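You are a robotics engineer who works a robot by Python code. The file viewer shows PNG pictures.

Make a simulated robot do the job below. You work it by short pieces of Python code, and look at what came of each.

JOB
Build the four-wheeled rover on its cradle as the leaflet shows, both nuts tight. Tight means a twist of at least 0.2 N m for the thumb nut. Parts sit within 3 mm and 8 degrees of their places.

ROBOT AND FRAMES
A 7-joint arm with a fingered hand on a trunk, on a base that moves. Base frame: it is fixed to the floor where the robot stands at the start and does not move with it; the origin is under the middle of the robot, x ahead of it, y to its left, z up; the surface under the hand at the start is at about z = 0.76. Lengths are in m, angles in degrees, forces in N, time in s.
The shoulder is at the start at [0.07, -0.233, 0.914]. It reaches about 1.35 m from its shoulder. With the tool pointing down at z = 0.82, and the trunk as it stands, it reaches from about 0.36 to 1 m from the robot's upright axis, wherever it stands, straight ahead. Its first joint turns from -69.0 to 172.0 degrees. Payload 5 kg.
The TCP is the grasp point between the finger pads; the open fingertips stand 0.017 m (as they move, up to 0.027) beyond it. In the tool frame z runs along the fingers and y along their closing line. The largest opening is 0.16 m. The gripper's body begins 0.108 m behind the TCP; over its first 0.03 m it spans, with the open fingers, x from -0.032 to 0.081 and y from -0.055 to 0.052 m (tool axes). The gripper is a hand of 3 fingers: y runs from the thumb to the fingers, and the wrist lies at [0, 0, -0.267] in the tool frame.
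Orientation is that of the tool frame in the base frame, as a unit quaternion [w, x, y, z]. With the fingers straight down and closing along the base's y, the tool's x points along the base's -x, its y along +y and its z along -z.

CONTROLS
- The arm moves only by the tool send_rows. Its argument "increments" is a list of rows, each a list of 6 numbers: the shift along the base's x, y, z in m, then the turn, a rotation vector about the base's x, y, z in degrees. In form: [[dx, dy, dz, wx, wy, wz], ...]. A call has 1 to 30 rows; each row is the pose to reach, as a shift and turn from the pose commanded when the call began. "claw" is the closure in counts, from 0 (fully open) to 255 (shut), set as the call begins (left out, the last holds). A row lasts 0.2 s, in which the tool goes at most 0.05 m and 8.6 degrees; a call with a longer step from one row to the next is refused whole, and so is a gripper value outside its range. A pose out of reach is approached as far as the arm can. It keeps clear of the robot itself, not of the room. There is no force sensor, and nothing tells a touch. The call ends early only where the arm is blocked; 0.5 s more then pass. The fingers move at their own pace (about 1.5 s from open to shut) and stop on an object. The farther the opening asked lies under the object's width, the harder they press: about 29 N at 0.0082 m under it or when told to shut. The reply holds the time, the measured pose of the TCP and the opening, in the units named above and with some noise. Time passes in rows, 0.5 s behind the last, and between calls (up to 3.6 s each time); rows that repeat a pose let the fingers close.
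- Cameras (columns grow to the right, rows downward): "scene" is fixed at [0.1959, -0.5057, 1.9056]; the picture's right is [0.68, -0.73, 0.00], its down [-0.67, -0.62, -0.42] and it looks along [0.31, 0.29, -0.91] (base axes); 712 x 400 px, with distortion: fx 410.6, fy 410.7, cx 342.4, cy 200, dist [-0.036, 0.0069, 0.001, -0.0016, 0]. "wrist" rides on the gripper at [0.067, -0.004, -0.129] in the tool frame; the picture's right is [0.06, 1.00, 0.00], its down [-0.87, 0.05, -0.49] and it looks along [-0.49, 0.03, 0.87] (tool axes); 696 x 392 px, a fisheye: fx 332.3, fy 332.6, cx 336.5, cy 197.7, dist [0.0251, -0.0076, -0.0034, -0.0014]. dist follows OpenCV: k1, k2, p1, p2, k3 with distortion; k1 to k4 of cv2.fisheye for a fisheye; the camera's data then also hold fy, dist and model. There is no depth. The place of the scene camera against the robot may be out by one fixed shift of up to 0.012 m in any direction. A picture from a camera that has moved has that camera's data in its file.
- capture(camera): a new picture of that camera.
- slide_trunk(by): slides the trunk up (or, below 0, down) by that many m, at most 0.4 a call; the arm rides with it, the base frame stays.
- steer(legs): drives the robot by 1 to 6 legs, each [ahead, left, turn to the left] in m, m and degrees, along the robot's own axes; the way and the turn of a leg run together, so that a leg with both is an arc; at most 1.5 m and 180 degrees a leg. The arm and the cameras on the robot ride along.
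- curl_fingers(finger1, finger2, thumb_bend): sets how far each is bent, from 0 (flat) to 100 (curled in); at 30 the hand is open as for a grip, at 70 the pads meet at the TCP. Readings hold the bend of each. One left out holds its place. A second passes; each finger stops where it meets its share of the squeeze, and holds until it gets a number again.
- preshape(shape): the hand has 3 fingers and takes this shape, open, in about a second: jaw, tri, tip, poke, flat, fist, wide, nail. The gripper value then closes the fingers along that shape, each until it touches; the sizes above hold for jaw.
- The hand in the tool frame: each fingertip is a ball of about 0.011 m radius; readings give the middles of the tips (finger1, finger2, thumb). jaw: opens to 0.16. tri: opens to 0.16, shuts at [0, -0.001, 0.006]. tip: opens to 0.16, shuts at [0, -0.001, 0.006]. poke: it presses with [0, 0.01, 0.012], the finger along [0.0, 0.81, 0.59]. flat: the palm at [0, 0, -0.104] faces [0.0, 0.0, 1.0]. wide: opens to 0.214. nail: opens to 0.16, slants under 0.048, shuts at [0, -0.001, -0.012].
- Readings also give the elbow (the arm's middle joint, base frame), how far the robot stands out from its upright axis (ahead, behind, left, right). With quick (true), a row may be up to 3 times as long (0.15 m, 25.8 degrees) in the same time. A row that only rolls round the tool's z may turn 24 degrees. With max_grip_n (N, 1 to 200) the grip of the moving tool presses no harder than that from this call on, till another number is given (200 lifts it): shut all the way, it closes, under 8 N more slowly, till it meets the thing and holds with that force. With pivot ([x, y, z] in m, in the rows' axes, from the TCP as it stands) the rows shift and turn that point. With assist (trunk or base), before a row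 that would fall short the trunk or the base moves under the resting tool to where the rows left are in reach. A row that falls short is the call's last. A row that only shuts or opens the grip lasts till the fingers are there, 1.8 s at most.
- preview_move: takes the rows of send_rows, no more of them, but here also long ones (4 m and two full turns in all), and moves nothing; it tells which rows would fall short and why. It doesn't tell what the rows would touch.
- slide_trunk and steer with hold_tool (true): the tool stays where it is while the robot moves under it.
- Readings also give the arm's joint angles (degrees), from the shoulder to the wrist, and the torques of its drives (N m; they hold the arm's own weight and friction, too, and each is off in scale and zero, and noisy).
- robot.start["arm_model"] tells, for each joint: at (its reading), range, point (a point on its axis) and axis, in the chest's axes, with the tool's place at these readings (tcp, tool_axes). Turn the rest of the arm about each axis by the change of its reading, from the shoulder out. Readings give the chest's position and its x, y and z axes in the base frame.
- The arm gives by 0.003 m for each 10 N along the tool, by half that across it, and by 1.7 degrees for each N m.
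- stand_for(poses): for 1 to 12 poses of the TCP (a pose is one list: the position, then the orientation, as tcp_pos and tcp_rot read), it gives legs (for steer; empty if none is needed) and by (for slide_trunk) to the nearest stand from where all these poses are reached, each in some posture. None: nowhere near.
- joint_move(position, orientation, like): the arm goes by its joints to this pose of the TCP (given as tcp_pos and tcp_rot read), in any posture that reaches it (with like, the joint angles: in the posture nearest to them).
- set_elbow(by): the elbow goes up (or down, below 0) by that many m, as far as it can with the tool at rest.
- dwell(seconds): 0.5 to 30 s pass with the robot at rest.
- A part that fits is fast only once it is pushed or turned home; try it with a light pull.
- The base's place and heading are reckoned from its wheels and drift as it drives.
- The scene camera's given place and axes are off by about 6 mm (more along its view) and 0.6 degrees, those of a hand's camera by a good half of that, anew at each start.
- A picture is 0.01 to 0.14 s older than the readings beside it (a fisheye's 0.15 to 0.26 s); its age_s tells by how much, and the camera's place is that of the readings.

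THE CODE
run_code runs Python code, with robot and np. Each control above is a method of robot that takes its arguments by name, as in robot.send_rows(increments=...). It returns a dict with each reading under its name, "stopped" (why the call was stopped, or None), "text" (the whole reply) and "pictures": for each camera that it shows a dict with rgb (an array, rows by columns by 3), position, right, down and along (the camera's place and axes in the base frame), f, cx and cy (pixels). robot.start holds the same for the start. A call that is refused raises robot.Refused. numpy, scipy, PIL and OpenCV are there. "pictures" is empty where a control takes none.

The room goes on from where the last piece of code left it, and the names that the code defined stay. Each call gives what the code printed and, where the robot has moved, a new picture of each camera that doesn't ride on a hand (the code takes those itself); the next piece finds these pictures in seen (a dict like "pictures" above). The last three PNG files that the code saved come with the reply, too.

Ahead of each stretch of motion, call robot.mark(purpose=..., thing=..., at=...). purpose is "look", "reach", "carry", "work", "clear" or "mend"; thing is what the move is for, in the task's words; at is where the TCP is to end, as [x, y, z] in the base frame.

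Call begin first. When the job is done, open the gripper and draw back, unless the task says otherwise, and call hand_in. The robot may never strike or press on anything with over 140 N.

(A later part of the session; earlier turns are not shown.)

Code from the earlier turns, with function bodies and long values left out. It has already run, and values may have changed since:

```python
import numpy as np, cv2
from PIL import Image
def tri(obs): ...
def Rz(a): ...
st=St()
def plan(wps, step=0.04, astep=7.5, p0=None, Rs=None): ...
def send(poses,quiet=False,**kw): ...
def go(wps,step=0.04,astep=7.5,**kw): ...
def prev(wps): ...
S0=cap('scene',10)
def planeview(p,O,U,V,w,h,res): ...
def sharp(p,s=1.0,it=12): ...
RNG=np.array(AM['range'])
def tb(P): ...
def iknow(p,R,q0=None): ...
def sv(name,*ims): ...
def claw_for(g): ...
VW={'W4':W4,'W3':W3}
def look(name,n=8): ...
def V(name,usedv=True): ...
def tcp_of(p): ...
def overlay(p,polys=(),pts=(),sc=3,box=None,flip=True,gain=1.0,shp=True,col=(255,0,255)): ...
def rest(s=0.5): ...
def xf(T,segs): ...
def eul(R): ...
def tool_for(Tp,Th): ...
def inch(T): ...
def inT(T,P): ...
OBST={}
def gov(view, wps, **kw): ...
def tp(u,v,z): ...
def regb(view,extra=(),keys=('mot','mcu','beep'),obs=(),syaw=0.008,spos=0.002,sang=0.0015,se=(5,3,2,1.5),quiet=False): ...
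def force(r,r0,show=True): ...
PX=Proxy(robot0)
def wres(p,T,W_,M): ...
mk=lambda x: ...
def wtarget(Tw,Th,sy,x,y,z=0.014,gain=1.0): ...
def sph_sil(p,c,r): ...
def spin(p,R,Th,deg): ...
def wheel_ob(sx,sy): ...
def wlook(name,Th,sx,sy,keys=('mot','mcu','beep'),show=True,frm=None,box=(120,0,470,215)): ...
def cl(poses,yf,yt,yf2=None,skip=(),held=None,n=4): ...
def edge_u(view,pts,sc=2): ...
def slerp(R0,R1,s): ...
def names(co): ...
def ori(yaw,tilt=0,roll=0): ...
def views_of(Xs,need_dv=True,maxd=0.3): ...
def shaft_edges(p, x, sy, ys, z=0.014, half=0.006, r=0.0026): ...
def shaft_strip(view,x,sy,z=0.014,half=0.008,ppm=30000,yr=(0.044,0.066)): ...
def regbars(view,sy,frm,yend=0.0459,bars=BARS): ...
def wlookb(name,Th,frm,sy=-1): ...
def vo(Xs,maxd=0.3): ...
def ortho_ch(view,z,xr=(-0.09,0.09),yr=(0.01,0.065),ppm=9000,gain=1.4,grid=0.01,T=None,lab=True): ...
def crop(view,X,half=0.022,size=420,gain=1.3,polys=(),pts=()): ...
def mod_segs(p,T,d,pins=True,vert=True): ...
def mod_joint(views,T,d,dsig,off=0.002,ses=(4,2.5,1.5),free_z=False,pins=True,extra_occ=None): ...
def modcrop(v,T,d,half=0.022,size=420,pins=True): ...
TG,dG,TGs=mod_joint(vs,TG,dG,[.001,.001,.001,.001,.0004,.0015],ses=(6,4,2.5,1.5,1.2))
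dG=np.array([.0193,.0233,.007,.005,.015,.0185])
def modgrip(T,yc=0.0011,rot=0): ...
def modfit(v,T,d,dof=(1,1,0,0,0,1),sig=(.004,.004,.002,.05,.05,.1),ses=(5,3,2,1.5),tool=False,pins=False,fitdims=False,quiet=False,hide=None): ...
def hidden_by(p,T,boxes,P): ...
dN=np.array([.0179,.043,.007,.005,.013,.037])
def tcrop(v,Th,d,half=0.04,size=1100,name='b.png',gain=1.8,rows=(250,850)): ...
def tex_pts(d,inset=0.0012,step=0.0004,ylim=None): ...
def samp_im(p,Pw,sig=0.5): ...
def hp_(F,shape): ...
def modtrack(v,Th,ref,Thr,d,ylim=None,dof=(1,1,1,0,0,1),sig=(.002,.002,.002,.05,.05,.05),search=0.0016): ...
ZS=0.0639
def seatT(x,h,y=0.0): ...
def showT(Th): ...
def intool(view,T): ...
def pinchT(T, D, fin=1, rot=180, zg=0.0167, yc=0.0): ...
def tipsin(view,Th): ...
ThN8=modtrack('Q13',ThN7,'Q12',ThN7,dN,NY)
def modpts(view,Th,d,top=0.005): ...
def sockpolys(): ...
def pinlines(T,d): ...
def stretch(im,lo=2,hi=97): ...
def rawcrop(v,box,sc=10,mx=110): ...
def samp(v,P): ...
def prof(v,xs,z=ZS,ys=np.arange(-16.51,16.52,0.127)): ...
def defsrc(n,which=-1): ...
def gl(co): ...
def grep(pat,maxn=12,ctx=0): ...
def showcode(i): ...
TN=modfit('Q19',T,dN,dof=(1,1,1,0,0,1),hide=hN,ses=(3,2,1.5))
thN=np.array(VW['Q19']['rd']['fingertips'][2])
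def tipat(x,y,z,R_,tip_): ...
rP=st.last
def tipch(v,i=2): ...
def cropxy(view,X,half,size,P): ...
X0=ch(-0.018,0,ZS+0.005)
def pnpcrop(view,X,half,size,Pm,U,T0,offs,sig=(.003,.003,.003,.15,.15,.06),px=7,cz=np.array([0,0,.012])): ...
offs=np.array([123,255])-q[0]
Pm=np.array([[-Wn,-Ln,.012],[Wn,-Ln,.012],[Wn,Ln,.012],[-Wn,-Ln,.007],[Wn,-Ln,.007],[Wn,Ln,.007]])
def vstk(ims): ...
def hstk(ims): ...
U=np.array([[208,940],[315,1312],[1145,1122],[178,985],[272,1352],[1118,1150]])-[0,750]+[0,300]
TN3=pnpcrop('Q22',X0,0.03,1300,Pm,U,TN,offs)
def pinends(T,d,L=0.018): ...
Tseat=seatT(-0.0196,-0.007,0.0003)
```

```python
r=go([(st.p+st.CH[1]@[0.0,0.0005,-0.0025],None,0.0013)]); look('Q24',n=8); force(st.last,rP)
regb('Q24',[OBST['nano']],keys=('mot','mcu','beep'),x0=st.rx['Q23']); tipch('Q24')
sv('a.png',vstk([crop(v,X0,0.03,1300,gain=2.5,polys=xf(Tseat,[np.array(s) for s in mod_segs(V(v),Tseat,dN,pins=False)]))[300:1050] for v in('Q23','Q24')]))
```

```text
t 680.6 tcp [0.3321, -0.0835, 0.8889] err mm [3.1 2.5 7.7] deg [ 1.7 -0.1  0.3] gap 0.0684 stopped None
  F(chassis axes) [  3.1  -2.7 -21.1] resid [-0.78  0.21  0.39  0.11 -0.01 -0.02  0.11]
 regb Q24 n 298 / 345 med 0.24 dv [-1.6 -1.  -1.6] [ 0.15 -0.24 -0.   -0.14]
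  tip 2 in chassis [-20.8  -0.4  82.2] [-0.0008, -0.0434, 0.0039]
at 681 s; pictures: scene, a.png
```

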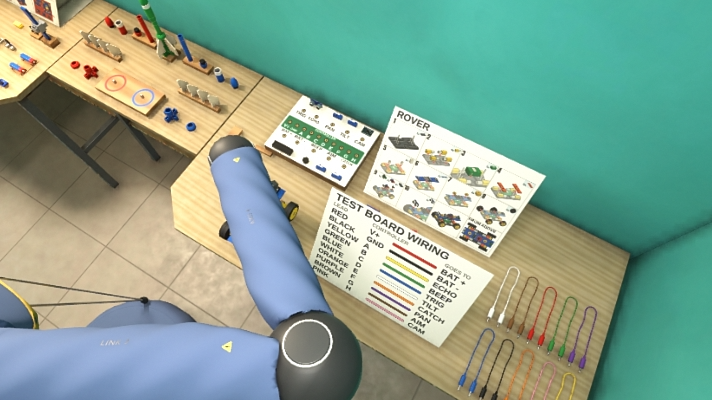

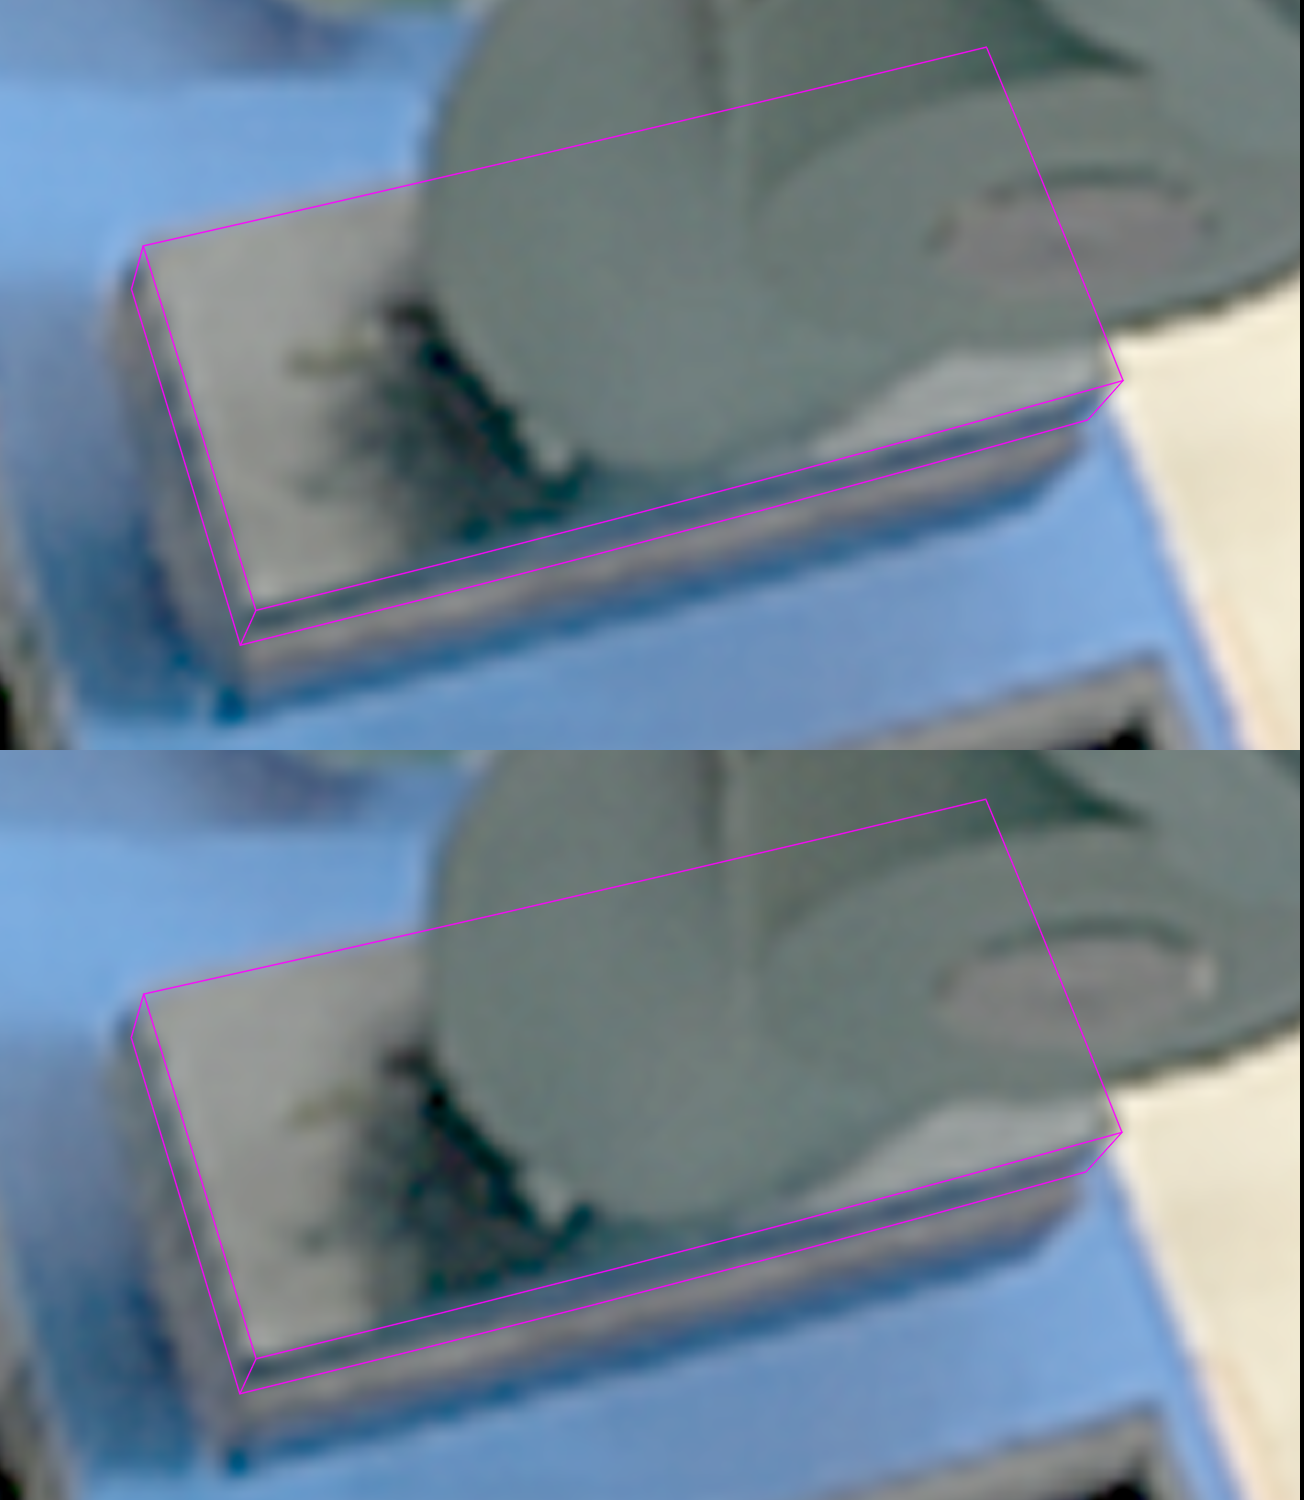

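```python
ThQ=(np.array([0.0083,0.002,0.0182]),ThN8[1].copy())
pq,Rq=tool_for(Tseat,ThQ); 
Rq=VW['Q19']['cmd_R'].copy()
# commanded = wanted - error seen at Q19
t19,R19=tcp_of(V('Q19')); e19=t19-VW['Q19']['cmd_p']; pq=Tseat[0]-R19@ThQ[0]
pc=pq-e19
wps=[(st.p+[0,0,0.019],Rq,0.01),(np.r_[pc[:2]-(st.CH[1]@[0,0.008,0])[:2],pc[2]+0.021],Rq,0.02),(pc+[0,0,0.012],Rq,0.012),(pc,Rq,0.006)]
OBST['nano']=inT(Tseat,np.array([[a*.009,b*.0215,z] for a in(-1,1) for b in(-1,1) for z in(0,.012)]+[[a*.0042,y,.0165] for a in(-1,1) for y in(.012,.0225)]))
Pp=[(p_+e19,R19) for p_,_ in plan([(w_[0],w_[1],0.003) for w_ in wps])][4:]
print(cl(Pp,0.0379,0.0436,yf2=0.066,n=6))
print([np.round(inch((w_[0]+e19+R19@thN,R19))[0],1) for w_ in wps])
```

```text
[('sock', 4.8, 'f1tip'), ('nano', 4.9, 'f1tip'), ('pcb', 5.3, 'f1tip'), ('nutN', 14.3, 'thtip'), ('wFR', 17.1, 'f2tip'), ('studs', 23.9, 'thtip')]
[array([-20. ,  -2.5,  91. ]), array([-14.1,  38.5,  90.9]), array([-14.1,  46.5,  81.9]), array([-14.1,  46.5,  69.9])]
at 681 s; pictures: none, as the robot has not moved
```

```python
PX.mark(purpose='work',thing='Nano controller module, light pull to check the fit',at=[float(x) for x in pq+[0,0,0.003]])
r=go(wps)
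r=PX.curl_fingers(finger1=63,thumb_bend=62); st.last=r; print(r['fingertips'],r['bend'])
look('Q25',n=8); rQ=st.last
regb('Q25',[OBST['nano']],keys=('mot','mcu','beep'),x0=st.rx['Q24']); tipch('Q25',0); tipch('Q25',2)
r=go([(st.p+[0,0,0.0035],None,0.0018)]); look('Q26',n=8); force(st.last,rQ)
regb('Q26',[OBST['nano']],keys=('mot','mcu','beep'),x0=st.rx['Q25']); tipch('Q26',0); tipch('Q26',2)
sv('a.png',vstk([crop(v,X0,0.036,1300,gain=2.5,polys=xf(Tseat,[np.array(s) for s in mod_segs(V(v),Tseat,dN,pins=False)]))[330:1000] for v in('Q25','Q26')]))
```

```text
t 683.0 tcp [0.3267, -0.0392, 0.8776] err mm [ 2.6 -2.3 -1.5] deg [ 0.2 -0.   0. ] gap 0.0693 stopped None
[[0.0154, 0.0278, 0.0057], [-0.0149, 0.0662, 0.007], [-0.0001, -0.0295, 0.0051]] [61.0, 42.0, 62.0]
 regb Q25 n 308 / 334 med 0.21 dv [-0.9 -0.4 -1.3] [ 0.16 -0.24  0.01  0.23]
  tip 0 in chassis [-20.3 -27.6  72.1] [0.0154, 0.0278, 0.0057]
  tip 2 in chassis [-18.9  31.7  71.9] [-0.0001, -0.0295, 0.0051]
t 686.1 tcp [0.3256, -0.0375, 0.8832] err mm [ 1.5 -0.6  0.6] deg [ 0.1 -0.1  0.2] gap 0.0409 stopped None
  F(chassis axes) [1.4 0.2 2. ] resid [ 0.05  0.03  0.05 -0.33  0.    0.07 -0.06]
 regb Q26 n 307 / 332 med 0.2 dv [-1.  -1.3 -2.4] [ 0.16 -0.25  0.01  0.3 ]
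  tip 0 in chassis [-20.  -24.7  74.5] [0.0152, 0.0248, 0.0054]
  tip 2 in chassis [-18.4  31.4  74.1] [0.0007, -0.0295, 0.0051]
at 687 s; pictures: scene, a.png
```

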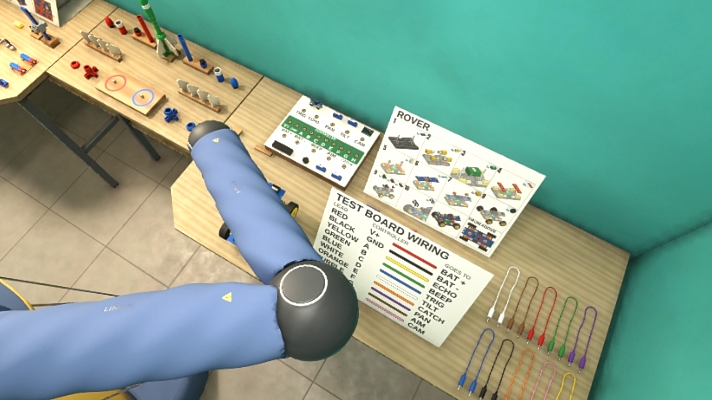

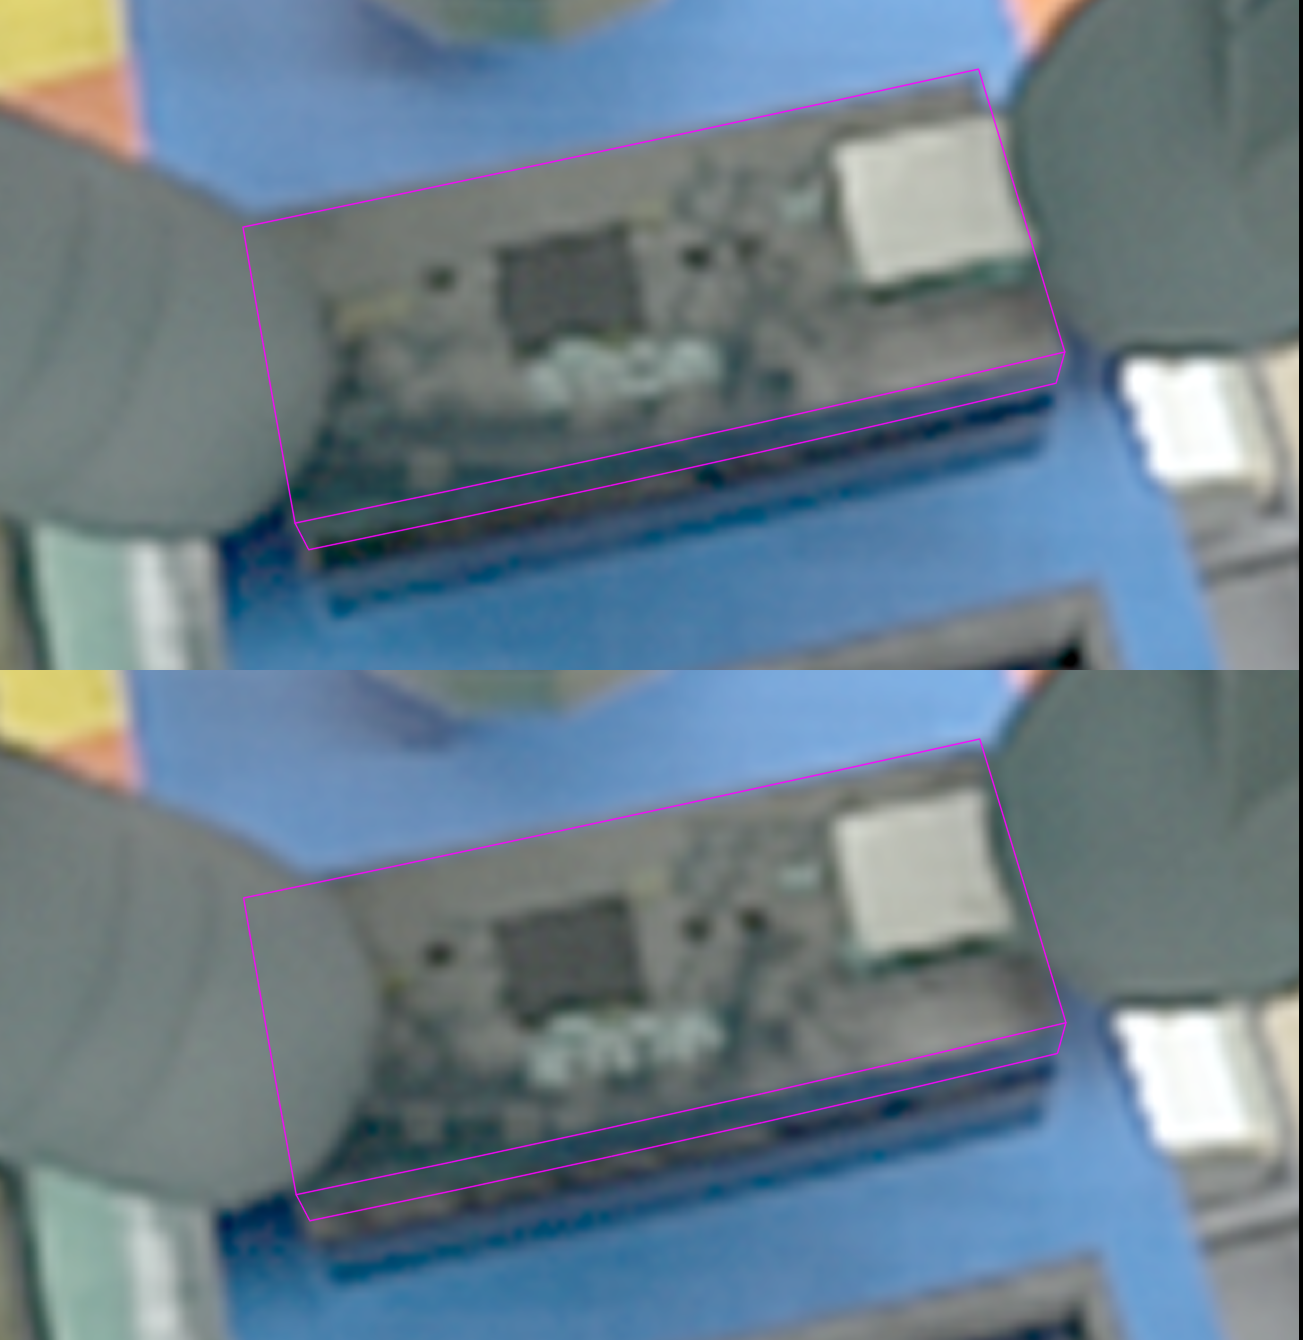

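```python
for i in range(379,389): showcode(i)
print(dG,tb(TG[0]),eul(TG[1]),inch(TG))
```

```text
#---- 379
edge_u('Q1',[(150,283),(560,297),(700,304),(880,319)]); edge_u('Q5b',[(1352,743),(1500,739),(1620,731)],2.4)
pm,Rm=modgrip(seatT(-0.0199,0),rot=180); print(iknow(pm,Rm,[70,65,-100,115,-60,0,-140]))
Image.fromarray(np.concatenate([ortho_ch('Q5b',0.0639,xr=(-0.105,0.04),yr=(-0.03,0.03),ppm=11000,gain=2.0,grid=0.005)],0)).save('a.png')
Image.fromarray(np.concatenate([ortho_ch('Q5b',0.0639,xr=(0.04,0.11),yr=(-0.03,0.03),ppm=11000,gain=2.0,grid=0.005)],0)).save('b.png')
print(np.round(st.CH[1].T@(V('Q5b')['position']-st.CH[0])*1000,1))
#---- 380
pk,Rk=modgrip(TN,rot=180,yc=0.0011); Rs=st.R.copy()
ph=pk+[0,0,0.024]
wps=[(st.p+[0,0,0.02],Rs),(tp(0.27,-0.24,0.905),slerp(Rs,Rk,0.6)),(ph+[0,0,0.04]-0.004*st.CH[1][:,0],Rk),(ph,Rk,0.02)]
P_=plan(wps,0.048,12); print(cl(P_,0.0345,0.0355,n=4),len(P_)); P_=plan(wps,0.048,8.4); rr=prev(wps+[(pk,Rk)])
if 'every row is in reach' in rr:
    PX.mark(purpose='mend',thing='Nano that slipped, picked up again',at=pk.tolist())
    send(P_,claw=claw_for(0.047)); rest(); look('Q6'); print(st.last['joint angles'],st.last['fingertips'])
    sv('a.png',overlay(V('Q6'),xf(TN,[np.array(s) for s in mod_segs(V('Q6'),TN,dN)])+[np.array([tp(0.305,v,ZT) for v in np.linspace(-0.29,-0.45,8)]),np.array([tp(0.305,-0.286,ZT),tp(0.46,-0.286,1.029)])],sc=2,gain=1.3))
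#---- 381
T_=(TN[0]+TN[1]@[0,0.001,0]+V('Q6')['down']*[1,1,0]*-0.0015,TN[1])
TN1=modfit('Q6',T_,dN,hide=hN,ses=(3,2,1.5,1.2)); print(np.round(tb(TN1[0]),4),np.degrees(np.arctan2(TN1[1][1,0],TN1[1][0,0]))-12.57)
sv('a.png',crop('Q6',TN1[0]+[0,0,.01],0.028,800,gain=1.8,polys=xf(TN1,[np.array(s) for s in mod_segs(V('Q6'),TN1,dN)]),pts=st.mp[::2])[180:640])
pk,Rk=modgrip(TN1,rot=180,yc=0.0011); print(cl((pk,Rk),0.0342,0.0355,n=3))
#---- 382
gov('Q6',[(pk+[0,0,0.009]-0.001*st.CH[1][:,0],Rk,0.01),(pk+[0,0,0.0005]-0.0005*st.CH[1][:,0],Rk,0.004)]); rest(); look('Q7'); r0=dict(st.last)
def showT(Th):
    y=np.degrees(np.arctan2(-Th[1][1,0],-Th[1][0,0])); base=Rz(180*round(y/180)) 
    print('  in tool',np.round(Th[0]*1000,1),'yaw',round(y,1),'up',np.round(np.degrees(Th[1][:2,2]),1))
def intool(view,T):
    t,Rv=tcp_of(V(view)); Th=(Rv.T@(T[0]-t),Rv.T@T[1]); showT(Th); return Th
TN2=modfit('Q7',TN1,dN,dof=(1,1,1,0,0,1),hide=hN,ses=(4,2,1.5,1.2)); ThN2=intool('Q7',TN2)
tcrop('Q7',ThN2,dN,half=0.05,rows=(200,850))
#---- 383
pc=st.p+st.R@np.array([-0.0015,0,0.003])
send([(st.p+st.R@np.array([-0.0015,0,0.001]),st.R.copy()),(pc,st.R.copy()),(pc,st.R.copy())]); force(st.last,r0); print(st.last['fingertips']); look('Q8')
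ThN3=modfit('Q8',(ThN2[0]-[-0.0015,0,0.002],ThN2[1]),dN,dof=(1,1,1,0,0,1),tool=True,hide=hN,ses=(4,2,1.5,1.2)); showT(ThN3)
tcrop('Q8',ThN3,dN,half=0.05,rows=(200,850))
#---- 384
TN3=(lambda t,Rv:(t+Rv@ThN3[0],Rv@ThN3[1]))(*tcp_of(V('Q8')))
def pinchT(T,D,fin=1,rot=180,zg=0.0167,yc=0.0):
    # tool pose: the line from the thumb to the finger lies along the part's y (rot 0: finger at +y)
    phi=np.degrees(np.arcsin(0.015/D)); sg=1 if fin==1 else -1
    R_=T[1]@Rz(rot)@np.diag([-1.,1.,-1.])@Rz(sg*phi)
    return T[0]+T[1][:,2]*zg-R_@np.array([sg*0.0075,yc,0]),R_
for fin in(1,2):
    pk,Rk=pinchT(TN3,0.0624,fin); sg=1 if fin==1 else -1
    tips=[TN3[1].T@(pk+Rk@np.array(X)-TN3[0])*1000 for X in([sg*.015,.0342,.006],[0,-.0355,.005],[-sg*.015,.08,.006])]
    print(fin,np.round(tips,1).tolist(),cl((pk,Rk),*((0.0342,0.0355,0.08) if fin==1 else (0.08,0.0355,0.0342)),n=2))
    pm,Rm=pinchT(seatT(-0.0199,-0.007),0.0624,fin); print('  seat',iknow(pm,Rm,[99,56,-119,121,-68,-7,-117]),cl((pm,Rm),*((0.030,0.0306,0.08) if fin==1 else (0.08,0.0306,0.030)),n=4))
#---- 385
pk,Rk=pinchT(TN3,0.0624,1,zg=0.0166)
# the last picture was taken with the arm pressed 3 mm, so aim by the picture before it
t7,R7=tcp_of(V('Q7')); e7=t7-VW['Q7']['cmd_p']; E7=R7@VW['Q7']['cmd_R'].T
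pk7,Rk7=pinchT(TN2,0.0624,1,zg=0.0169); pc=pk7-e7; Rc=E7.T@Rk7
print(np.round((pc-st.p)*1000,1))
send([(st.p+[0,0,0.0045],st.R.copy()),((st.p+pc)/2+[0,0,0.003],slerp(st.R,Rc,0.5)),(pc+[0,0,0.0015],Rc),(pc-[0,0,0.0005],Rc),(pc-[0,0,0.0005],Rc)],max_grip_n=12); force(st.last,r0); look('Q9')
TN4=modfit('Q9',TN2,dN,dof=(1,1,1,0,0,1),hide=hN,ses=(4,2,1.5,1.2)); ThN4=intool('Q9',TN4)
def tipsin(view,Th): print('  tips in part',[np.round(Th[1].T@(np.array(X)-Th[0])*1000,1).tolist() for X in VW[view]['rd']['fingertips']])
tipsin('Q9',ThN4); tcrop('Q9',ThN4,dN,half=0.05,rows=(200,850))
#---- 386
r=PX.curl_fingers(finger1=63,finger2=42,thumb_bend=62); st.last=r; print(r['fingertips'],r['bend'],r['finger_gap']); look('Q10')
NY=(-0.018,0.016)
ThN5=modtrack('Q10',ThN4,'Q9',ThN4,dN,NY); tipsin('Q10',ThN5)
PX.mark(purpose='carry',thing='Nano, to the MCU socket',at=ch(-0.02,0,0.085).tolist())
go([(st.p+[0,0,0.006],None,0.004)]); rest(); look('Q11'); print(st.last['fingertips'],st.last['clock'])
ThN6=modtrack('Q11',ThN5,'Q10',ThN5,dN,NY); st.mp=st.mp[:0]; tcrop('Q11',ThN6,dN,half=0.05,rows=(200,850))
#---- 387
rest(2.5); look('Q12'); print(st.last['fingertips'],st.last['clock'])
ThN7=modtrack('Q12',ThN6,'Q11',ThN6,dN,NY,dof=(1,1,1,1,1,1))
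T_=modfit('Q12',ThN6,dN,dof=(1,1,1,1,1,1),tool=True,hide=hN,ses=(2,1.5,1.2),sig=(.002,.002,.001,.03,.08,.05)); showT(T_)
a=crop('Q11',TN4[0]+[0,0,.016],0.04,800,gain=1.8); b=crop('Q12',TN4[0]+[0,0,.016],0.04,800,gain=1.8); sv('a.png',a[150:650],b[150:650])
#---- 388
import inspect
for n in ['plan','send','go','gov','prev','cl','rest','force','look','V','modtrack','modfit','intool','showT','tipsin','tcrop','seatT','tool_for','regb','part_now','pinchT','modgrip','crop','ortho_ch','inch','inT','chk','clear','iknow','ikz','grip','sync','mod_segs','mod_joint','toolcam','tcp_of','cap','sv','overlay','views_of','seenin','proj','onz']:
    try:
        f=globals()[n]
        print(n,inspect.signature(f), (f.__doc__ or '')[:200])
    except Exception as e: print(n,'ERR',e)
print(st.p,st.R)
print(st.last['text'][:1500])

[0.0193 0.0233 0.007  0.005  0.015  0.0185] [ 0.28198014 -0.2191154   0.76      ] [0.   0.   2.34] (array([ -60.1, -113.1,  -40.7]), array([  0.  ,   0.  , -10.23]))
at 687 s; pictures: none, as the robot has not moved
```

```python
def pinchX(T,D,fin=2,rot=0,zg=0.0167,yo=0.0012,yc=0.0):
    return pinchT((T[0]+T[1][:,1]*yo,T[1]@Rz(90)),D,fin,rot,zg,yc)
DG=0.0387
for fin in(1,2):
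  for rot in(0,180):
    pk,Rk=pinchX(TG,DG,fin,rot)
    a=(0.024,0.025,0.06) if fin==1 else (0.06,0.025,0.024)
    print(fin,rot,'pick',cl([(pk,Rk)],*a,skip=('table',),n=4),iknow(pk,Rk))
    for h_ in(0.006,):
        pm,Rm_=pinchX(seatT(0.0916,h_),DG,fin,rot); a=(0.0173,0.0184,0.06) if fin==1 else (0.06,0.0184,0.0173)
        print('    seat',h_,cl([(pm,Rm_)],*a,n=4),iknow(pm,Rm_))
print(RNG)
print(np.round((OBST['nutF']-st.CH[0])@st.CH[1]*1000,1).min(0),np.round((OBST['nutF']-st.CH[0])@st.CH[1]*1000,1).max(0))
ims=[ortho_ch(k,ZS,xr=(0.036,0.11),yr=(-0.025,0.025),ppm=9000,gain=1.8,grid=0.01) for k in('Q5b','Q15','Q19','Q25')]
sv('a.png',np.vstack([np.hstack(ims[i:i+2]) for i in(0,2)]))
```

```text
1 0 pick [('wFR', -1.8, 'f2mid'), ('green', 4.8, 'thtip'), ('walls', 10.8, 'f2mid'), ('motNR', 14.4, 'f2prox')] (array([  81.,   68., -109.,  115.,  -66.,  -15.,  -12.]), np.True_, np.float64(0.098))
    seat 0.006 [('nutF', 1.0, 'f1tip'), ('sock', 7.5, 'f1tip'), ('studs', 9.2, 'f1tip'), ('pcb', 14.4, 'f1tip')] (array([  99.,   49., -119.,  106.,  -67.,   -0.,  -11.]), np.True_, np.float64(0.154))
1 180 pick [('card', -1.0, 'f2mid'), ('green', 4.8, 'thtip'), ('wFR', 5.6, 'thprox'), ('motNR', 32.6, 'thmid')] (array([ 107.,   60., -147.,  117.,  -48.,  -10., -172.]), np.False_, np.float64(0.099))
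    seat 0.006 [('nutF', 0.5, 'thtip'), ('sock', 7.5, 'f1tip'), ('studs', 8.1, 'thtip'), ('pcb', 14.4, 'thtip')] (array([ 118.,   37., -147.,  109.,  -43.,    8., -172.]), np.False_, np.float64(0.176))
2 0 pick [('green', 4.8, 'thtip'), ('wFR', 29.0, 'thmid'), ('wRR', 37.6, 'thprox'), ('cradle', 38.8, 'thprox')] (array([  80.,   69., -109.,  115.,  -66.,  -15.,  -59.]), np.True_, np.float64(0.094))
    seat 0.006 [('nutF', 1.0, 'f2tip'), ('sock', 7.5, 'f2tip'), ('studs', 9.2, 'f2tip'), ('pcb', 14.4, 'f2tip')] (array([  99.,   50., -119.,  106.,  -67.,   -0.,  -58.]), np.True_, np.float64(0.141))
2 180 pick [('green', 4.8, 'thtip'), ('cradle', 5.4, 'f1mid'), ('walls', 12.4, 'f1mid'), ('motFR', 18.9, 'f1prox')] (array([ 115.,   52., -147.,  116.,  -39.,    0., -172.]), np.False_, np.float64(0.122))
    seat 0.006 [('nutF', 0.4, 'thtip'), ('sock', 7.5, 'f2tip'), ('studs', 8.1, 'thtip'), ('pcb', 14.4, 'thtip')] (array([ 126.,   25., -147.,  111.,  -26.,   21., -172.]), np.False_, np.float64(0.304))
[[ -66.  170.]
 [ -23.  147.]
 [-147.  147.]
 [   2.  144.]
 [ -84.   84.]
 [-115.  115.]
 [-172.  172.]]
[ 42.  -13.   55.4] [68.  13.  70.7]
at 687 s; pictures: a.png
```

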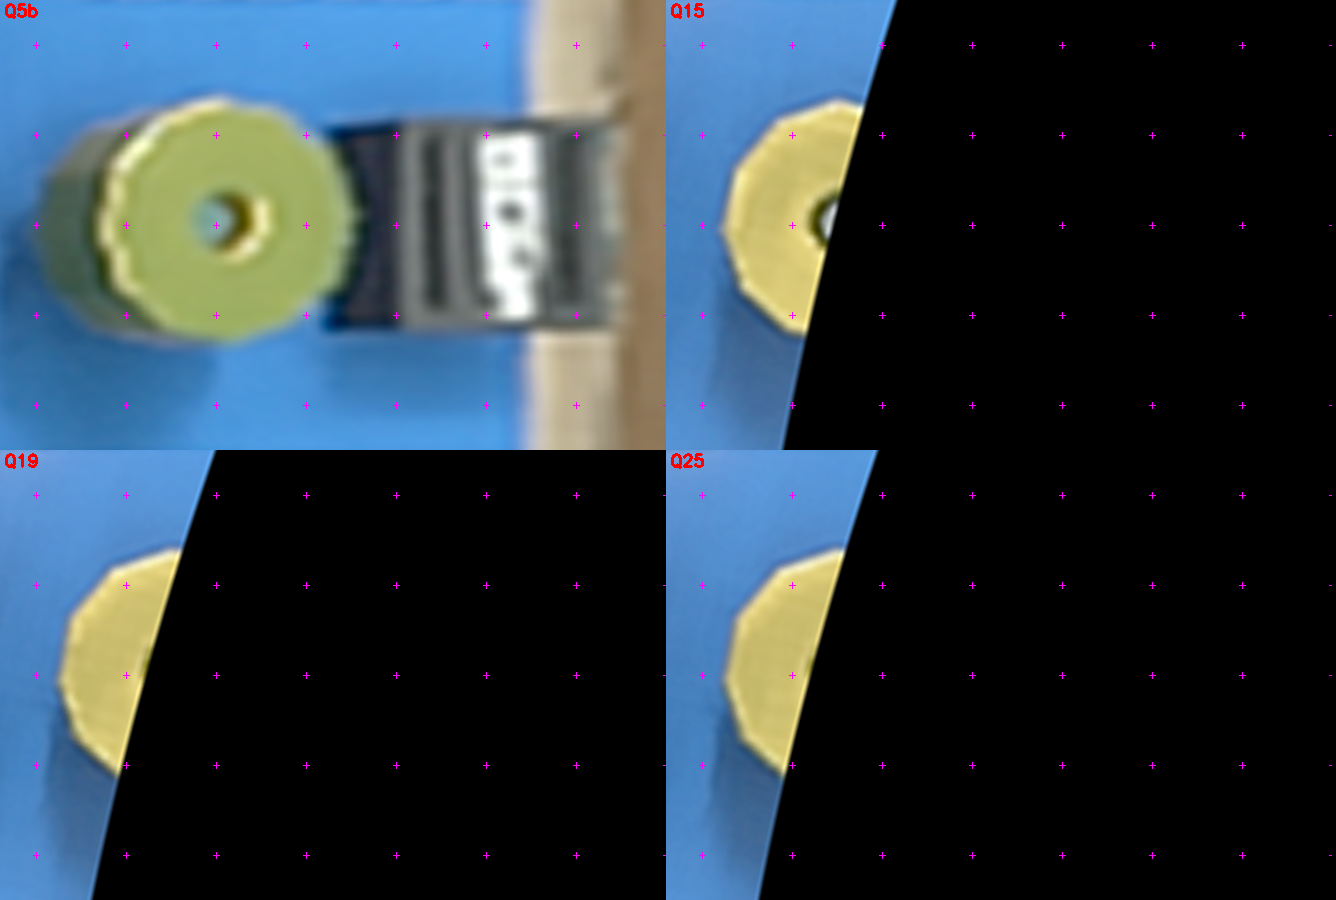

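```python
pk,Rk=pinchX(TG,DG,2,0); ph=pk+[0,0,0.030]; Rs=st.R.copy()
print(tb(pk))
wps=[(st.p+[0,0,0.004],None),(st.p+[0,0,0.028],None,0.024),(tp(0.292,-0.19,0.905),slerp(Rs,Rk,0.65)),(tp(*tb(pk)[:2],0.862)-0.006*st.CH[1][:,1],Rk),(ph,Rk,0.028)]
P_=plan(wps,0.045,8.4); print(len(P_),cl(P_[2:],0.037,0.038,n=4)); rr=prev(wps+[(pk,Rk)])
if 'every row is in reach' in rr and cl(P_[2:],0.037,0.038,n=1)[0][1]>6:
    PX.mark(purpose='reach',thing='green beeper module',at=pk.tolist())
    send(P_,claw=claw_for(0.052),max_grip_n=10); rest(); look('G1'); print(st.last['joint angles'],st.last['fingertips'])
    sv('a.png',overlay(V('G1'),xf(TG,[np.array(s) for s in mod_segs(V('G1'),TG,dG)]),sc=2,gain=1.2))
    sv('b.png',crop('G1',TG[0]+[0,0,.01],0.024,900,gain=1.8,polys=xf(TG,[np.array(s) for s in mod_segs(V('G1'),TG,dG)])))
```

```text
[ 0.28396224 -0.22521199  0.7767    ]
12 [('nano', 18.5, 'thtip'), ('sock', 25.6, 'thtip'), ('green', 26.5, 'thtip'), ('nutN', 28.5, 'thtip')]
every row is in reach
fingertips at the last pose, as now bent (base frame): [[0.31, -0.193, 0.77], [0.26, -0.184, 0.769], [0.353, -0.157, 0.771]]
t 693.4 tcp [0.3254, -0.1676, 0.8069] err mm [ 2.8 -2.4  0.2] deg [-0.1  0.1  0.2] gap 0.0522 stopped None
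[92.5, 68.2, -120.5, 117.3, -64.3, -12.1, -56.5] [[0.0149, 0.037, 0.0055], [-0.0145, 0.0362, 0.0072], [-0.0008, -0.0384, 0.0047]]
at 694 s; pictures: scene, a.png, b.png
```

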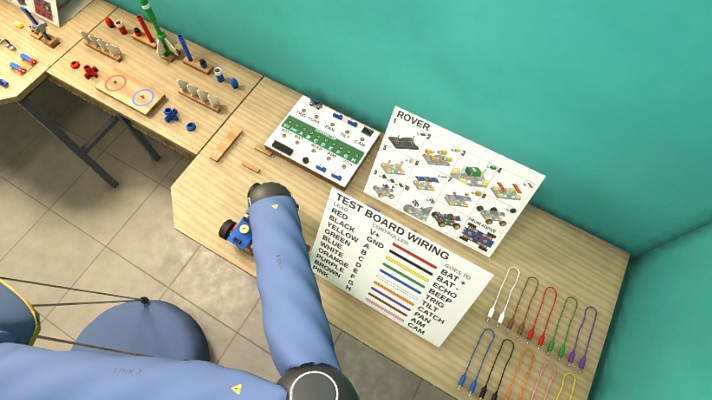

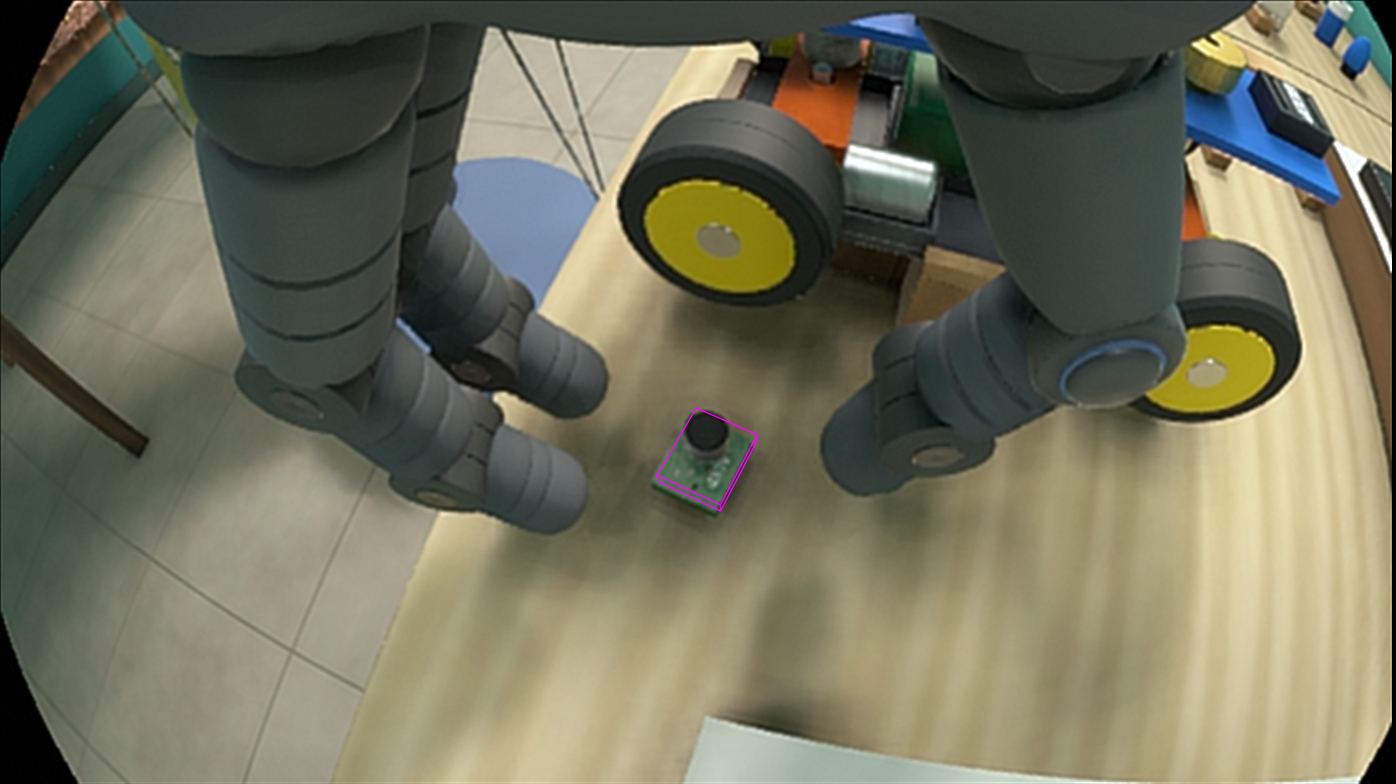

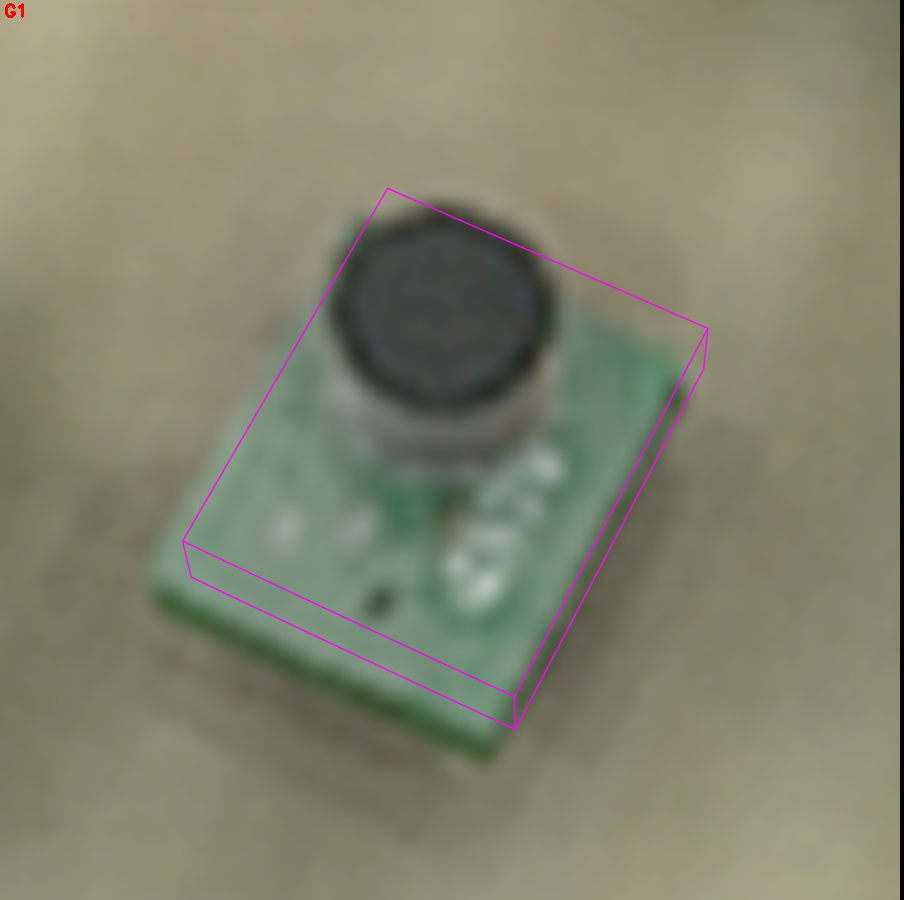

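```python
hG=[(-0.0059,0.0059,-0.0014,0.0104,0.012,0.022)]
T_=(TG[0]+TG[1]@[-0.0005,-0.0022,0],TG[1])
TG1=modfit('G1',T_,dG,hide=hG,ses=(3,2,1.5,1.2)); print(np.round(tb(TG1[0]),4),eul(TG1[1]))
T_=modfit('G1',TG1,dG,hide=hG,ses=(1.5,1.2),fitdims=True)
def buzz(T,yb=0.0045,rb=0.0057):
    a=np.linspace(0,2*np.pi,40); return [inT(T,np.c_[rb*np.cos(a),yb+rb*np.sin(a),np.full(40,z)]) for z in(0.012,0.022)]
sv('b.png',crop('G1',TG1[0]+[0,0,.01],0.022,900,gain=1.8,polys=xf(TG1,[np.array(s) for s in mod_segs(V('G1'),TG1,dG)])+buzz(TG1),pts=st.mp[::2]))
intool('G1',TG1)
```

```text
mod G1 n 89 / 159 d [-0.5 -0.5  7.5] sd [0.06 0.06 7.27] edges [-0.14, 0.11, None, -0.14, 0.07, -1.21]
[ 0.2806 -0.2216  0.76  ] [0.   0.   2.77]
 mod G1 n 93 / 159 d [ 0.   0.3 -3.7 -0.1  0.6] sd [0.06 0.1  7.55 0.12 0.2 ] edges [-0.13, 0.07, 0.04, -0.01, -0.02, -1.08]
  in tool [-6.4  3.2 43.8] yaw 112.5 up [0.2 0.1]
at 694 s; pictures: b.png
```

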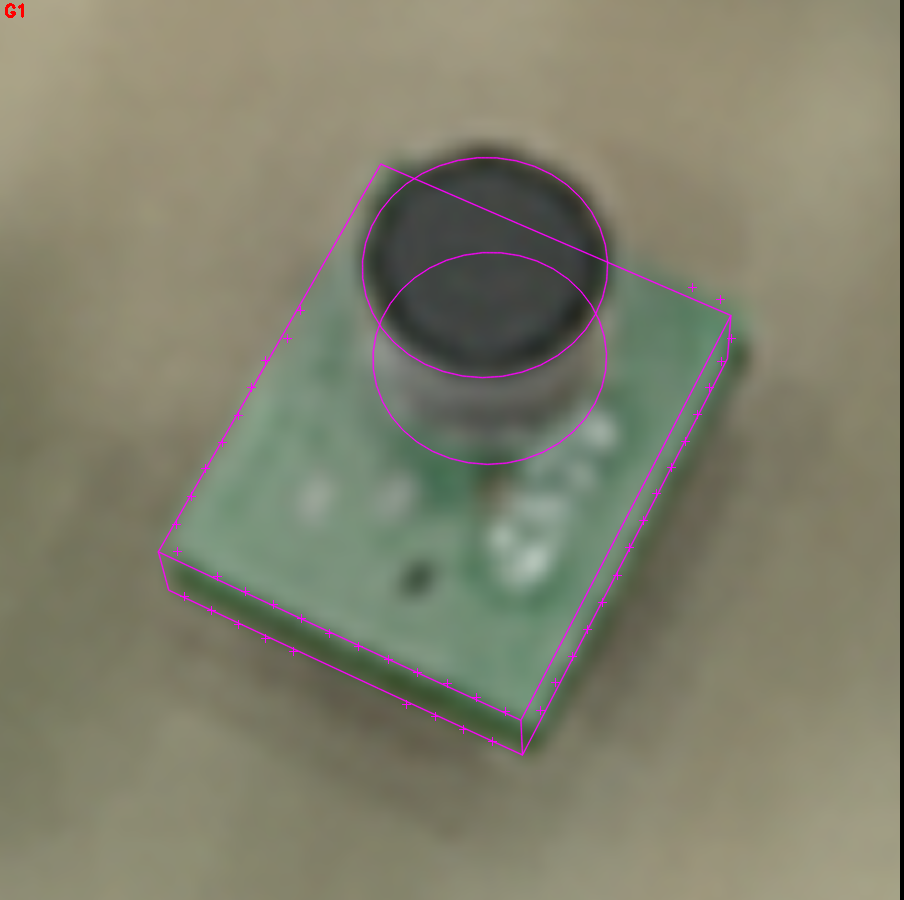

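```python
dG=np.array([0.0198,0.0239,0.007,0.005,0.015,0.0185]); DG=0.0392
TG1=modfit('G1',TG1,dG,hide=hG,ses=(2,1.5,1.2))
pk,Rk=pinchX(TG1,DG,2,0,yo=0.0013,yc=-0.0003)
gov('G1',[(pk+[0,0,0.018],Rk,0.005),(pk+[0,0,0.002],Rk,0.005)],claw=claw_for(0.028)); rest(); look('G2'); r0=dict(st.last)
TG2=modfit('G2',TG1,dG,hide=hG,ses=(4,2,1.5,1.2)); ThG=intool('G2',TG2); tipsin('G2',ThG); print(r0['fingertips'],r0['bend'])
tcrop('G2',ThG,dG,half=0.04,rows=(150,950))
```

```text
mod G1 n 102 / 159 d [ 0.5  0.3 -9. ] sd [0.06 0.06 6.65] edges [-0.11, 0.08, 0.0, 0.2, -0.56, -0.08]
t 695.6 tcp [0.3246, -0.1676, 0.7808] err mm [ 4.3 -1.4 -0.8] deg [ 0.2 -0.1  0.2] gap 0.0266 stopped None
 mod G2 n 88 / 159 d [-0.8  1.1  6.8] sd [0.06 0.05 5.99] edges [0.05, -0.03, 0.59, 0.52, -0.19, 0.02]
  in tool [-6.1  0.1 19.5] yaw 112.7 up [-0.  -0.2]
  tips in part [[-15.4, -29.2, 12.4], [-26.4, -1.8, 12.8], [26.6, 4.6, 15.2]]
[[0.0149, 0.0255, 0.007], [-0.0146, 0.0251, 0.0066], [-0.0001, -0.0263, 0.0044]] [63.0, 63.0, 63.0]
at 696 s; pictures: scene, b.png
```

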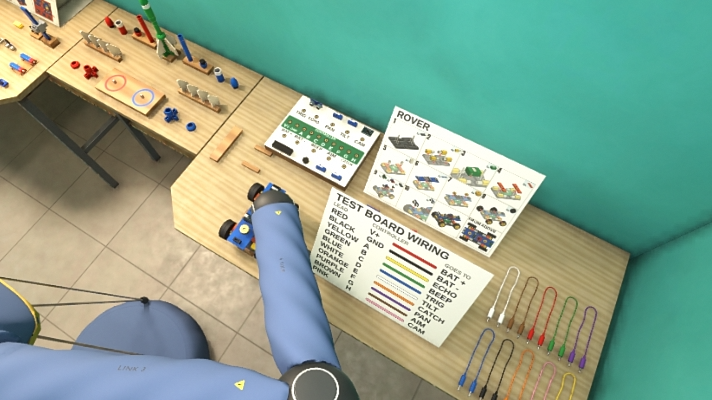

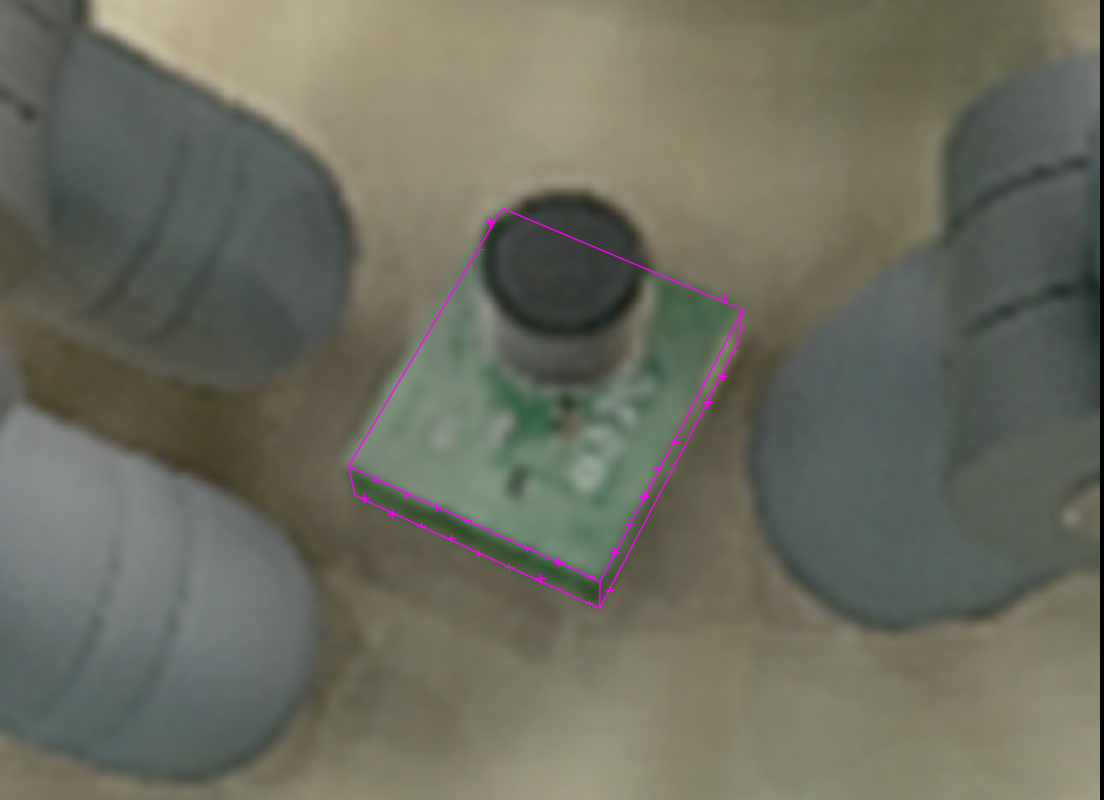

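```python
grep(r"(?i)leaflet|panel",40)
a=np.linspace(0,1,2)
im=ortho_ch('G2',0.012,xr=(-0.012,0.012),yr=(-0.014,0.014),ppm=25000,gain=1.8,grid=1,T=TG2)
sv('a.png',im)
```

```text
4 robot.mark(purpose='look',thing='leaflet',at=[float(x) for x in pl])
39 OBST['leaflet']=bt(tentpts(0.60,0.747,0.787,-0.297,-0.72,1.03))
43         if k in skip or k in('card','leaflet','testboard'): continue
58 OBST['card']=tentp((0.302,-0.286),0.195,1.029,0.155); OBST['leaflet']=tentp((0.601,-0.299),0.195,1.031,0.152)
58 OB=np.r_[OBST['card'][::5],OBST['leaflet'][::5]]
68 OBST['card']=tentp((0.302,-0.286),0.197,1.029,0.157); OBST['leaflet']=tentp((0.601,-0.299),0.195,1.031,0.152)
68 OB=np.r_[OBST['card'][::5],OBST['leaflet'][::5]]
91 Lp=OBST['leaflet']; c=Lp.mean(0); print(c, Lp.min(0), Lp.max(0))
293 L=OBST['leaflet']; print(tb(L.min(0)) if False else np.round(np.array([tb(x) for x in L]).min(0),3),np.round(np.array([tb(x) for x in L]).max(0),3))
426 grep(r"(?i)leaflet|panel",40)
at 696 s; pictures: a.png
```

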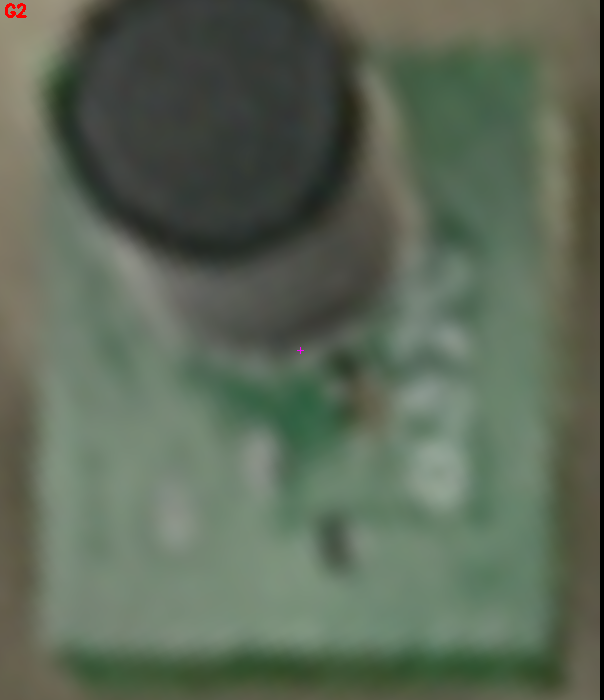

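```python
Wl=VW['W1']; Ws=sharp(Wl,0.9,12)
BLl=tri([(S0,(363.5,191.5)),(Wl,(695-(462+.5)/2.5+.5,391-(788+.5)/2.5+.5))])[0]; BRl=tri([(S0,(489.5,257)),(Wl,(695-(1334+.5)/2.5+.5,391-(790+.5)/2.5+.5))])[0]
TLl=np.array([0.791,-0.1453,1.027]); LU=(BRl-BLl)/np.linalg.norm(BRl-BLl); LV=BLl-TLl; LV-=LU*(LV@LU); LV/=np.linalg.norm(LV)
Image.fromarray(planeview(Ws,TLl+LV*0.2,LU,LV,0.22,0.11,0.00015)).save('a.png')
Image.fromarray(planeview(Ws,TLl+LU*0.2+LV*0.2,LU,LV,0.23,0.11,0.00015)).save('b.png')
```

```text
at 696 s; pictures: a.png, b.png
```

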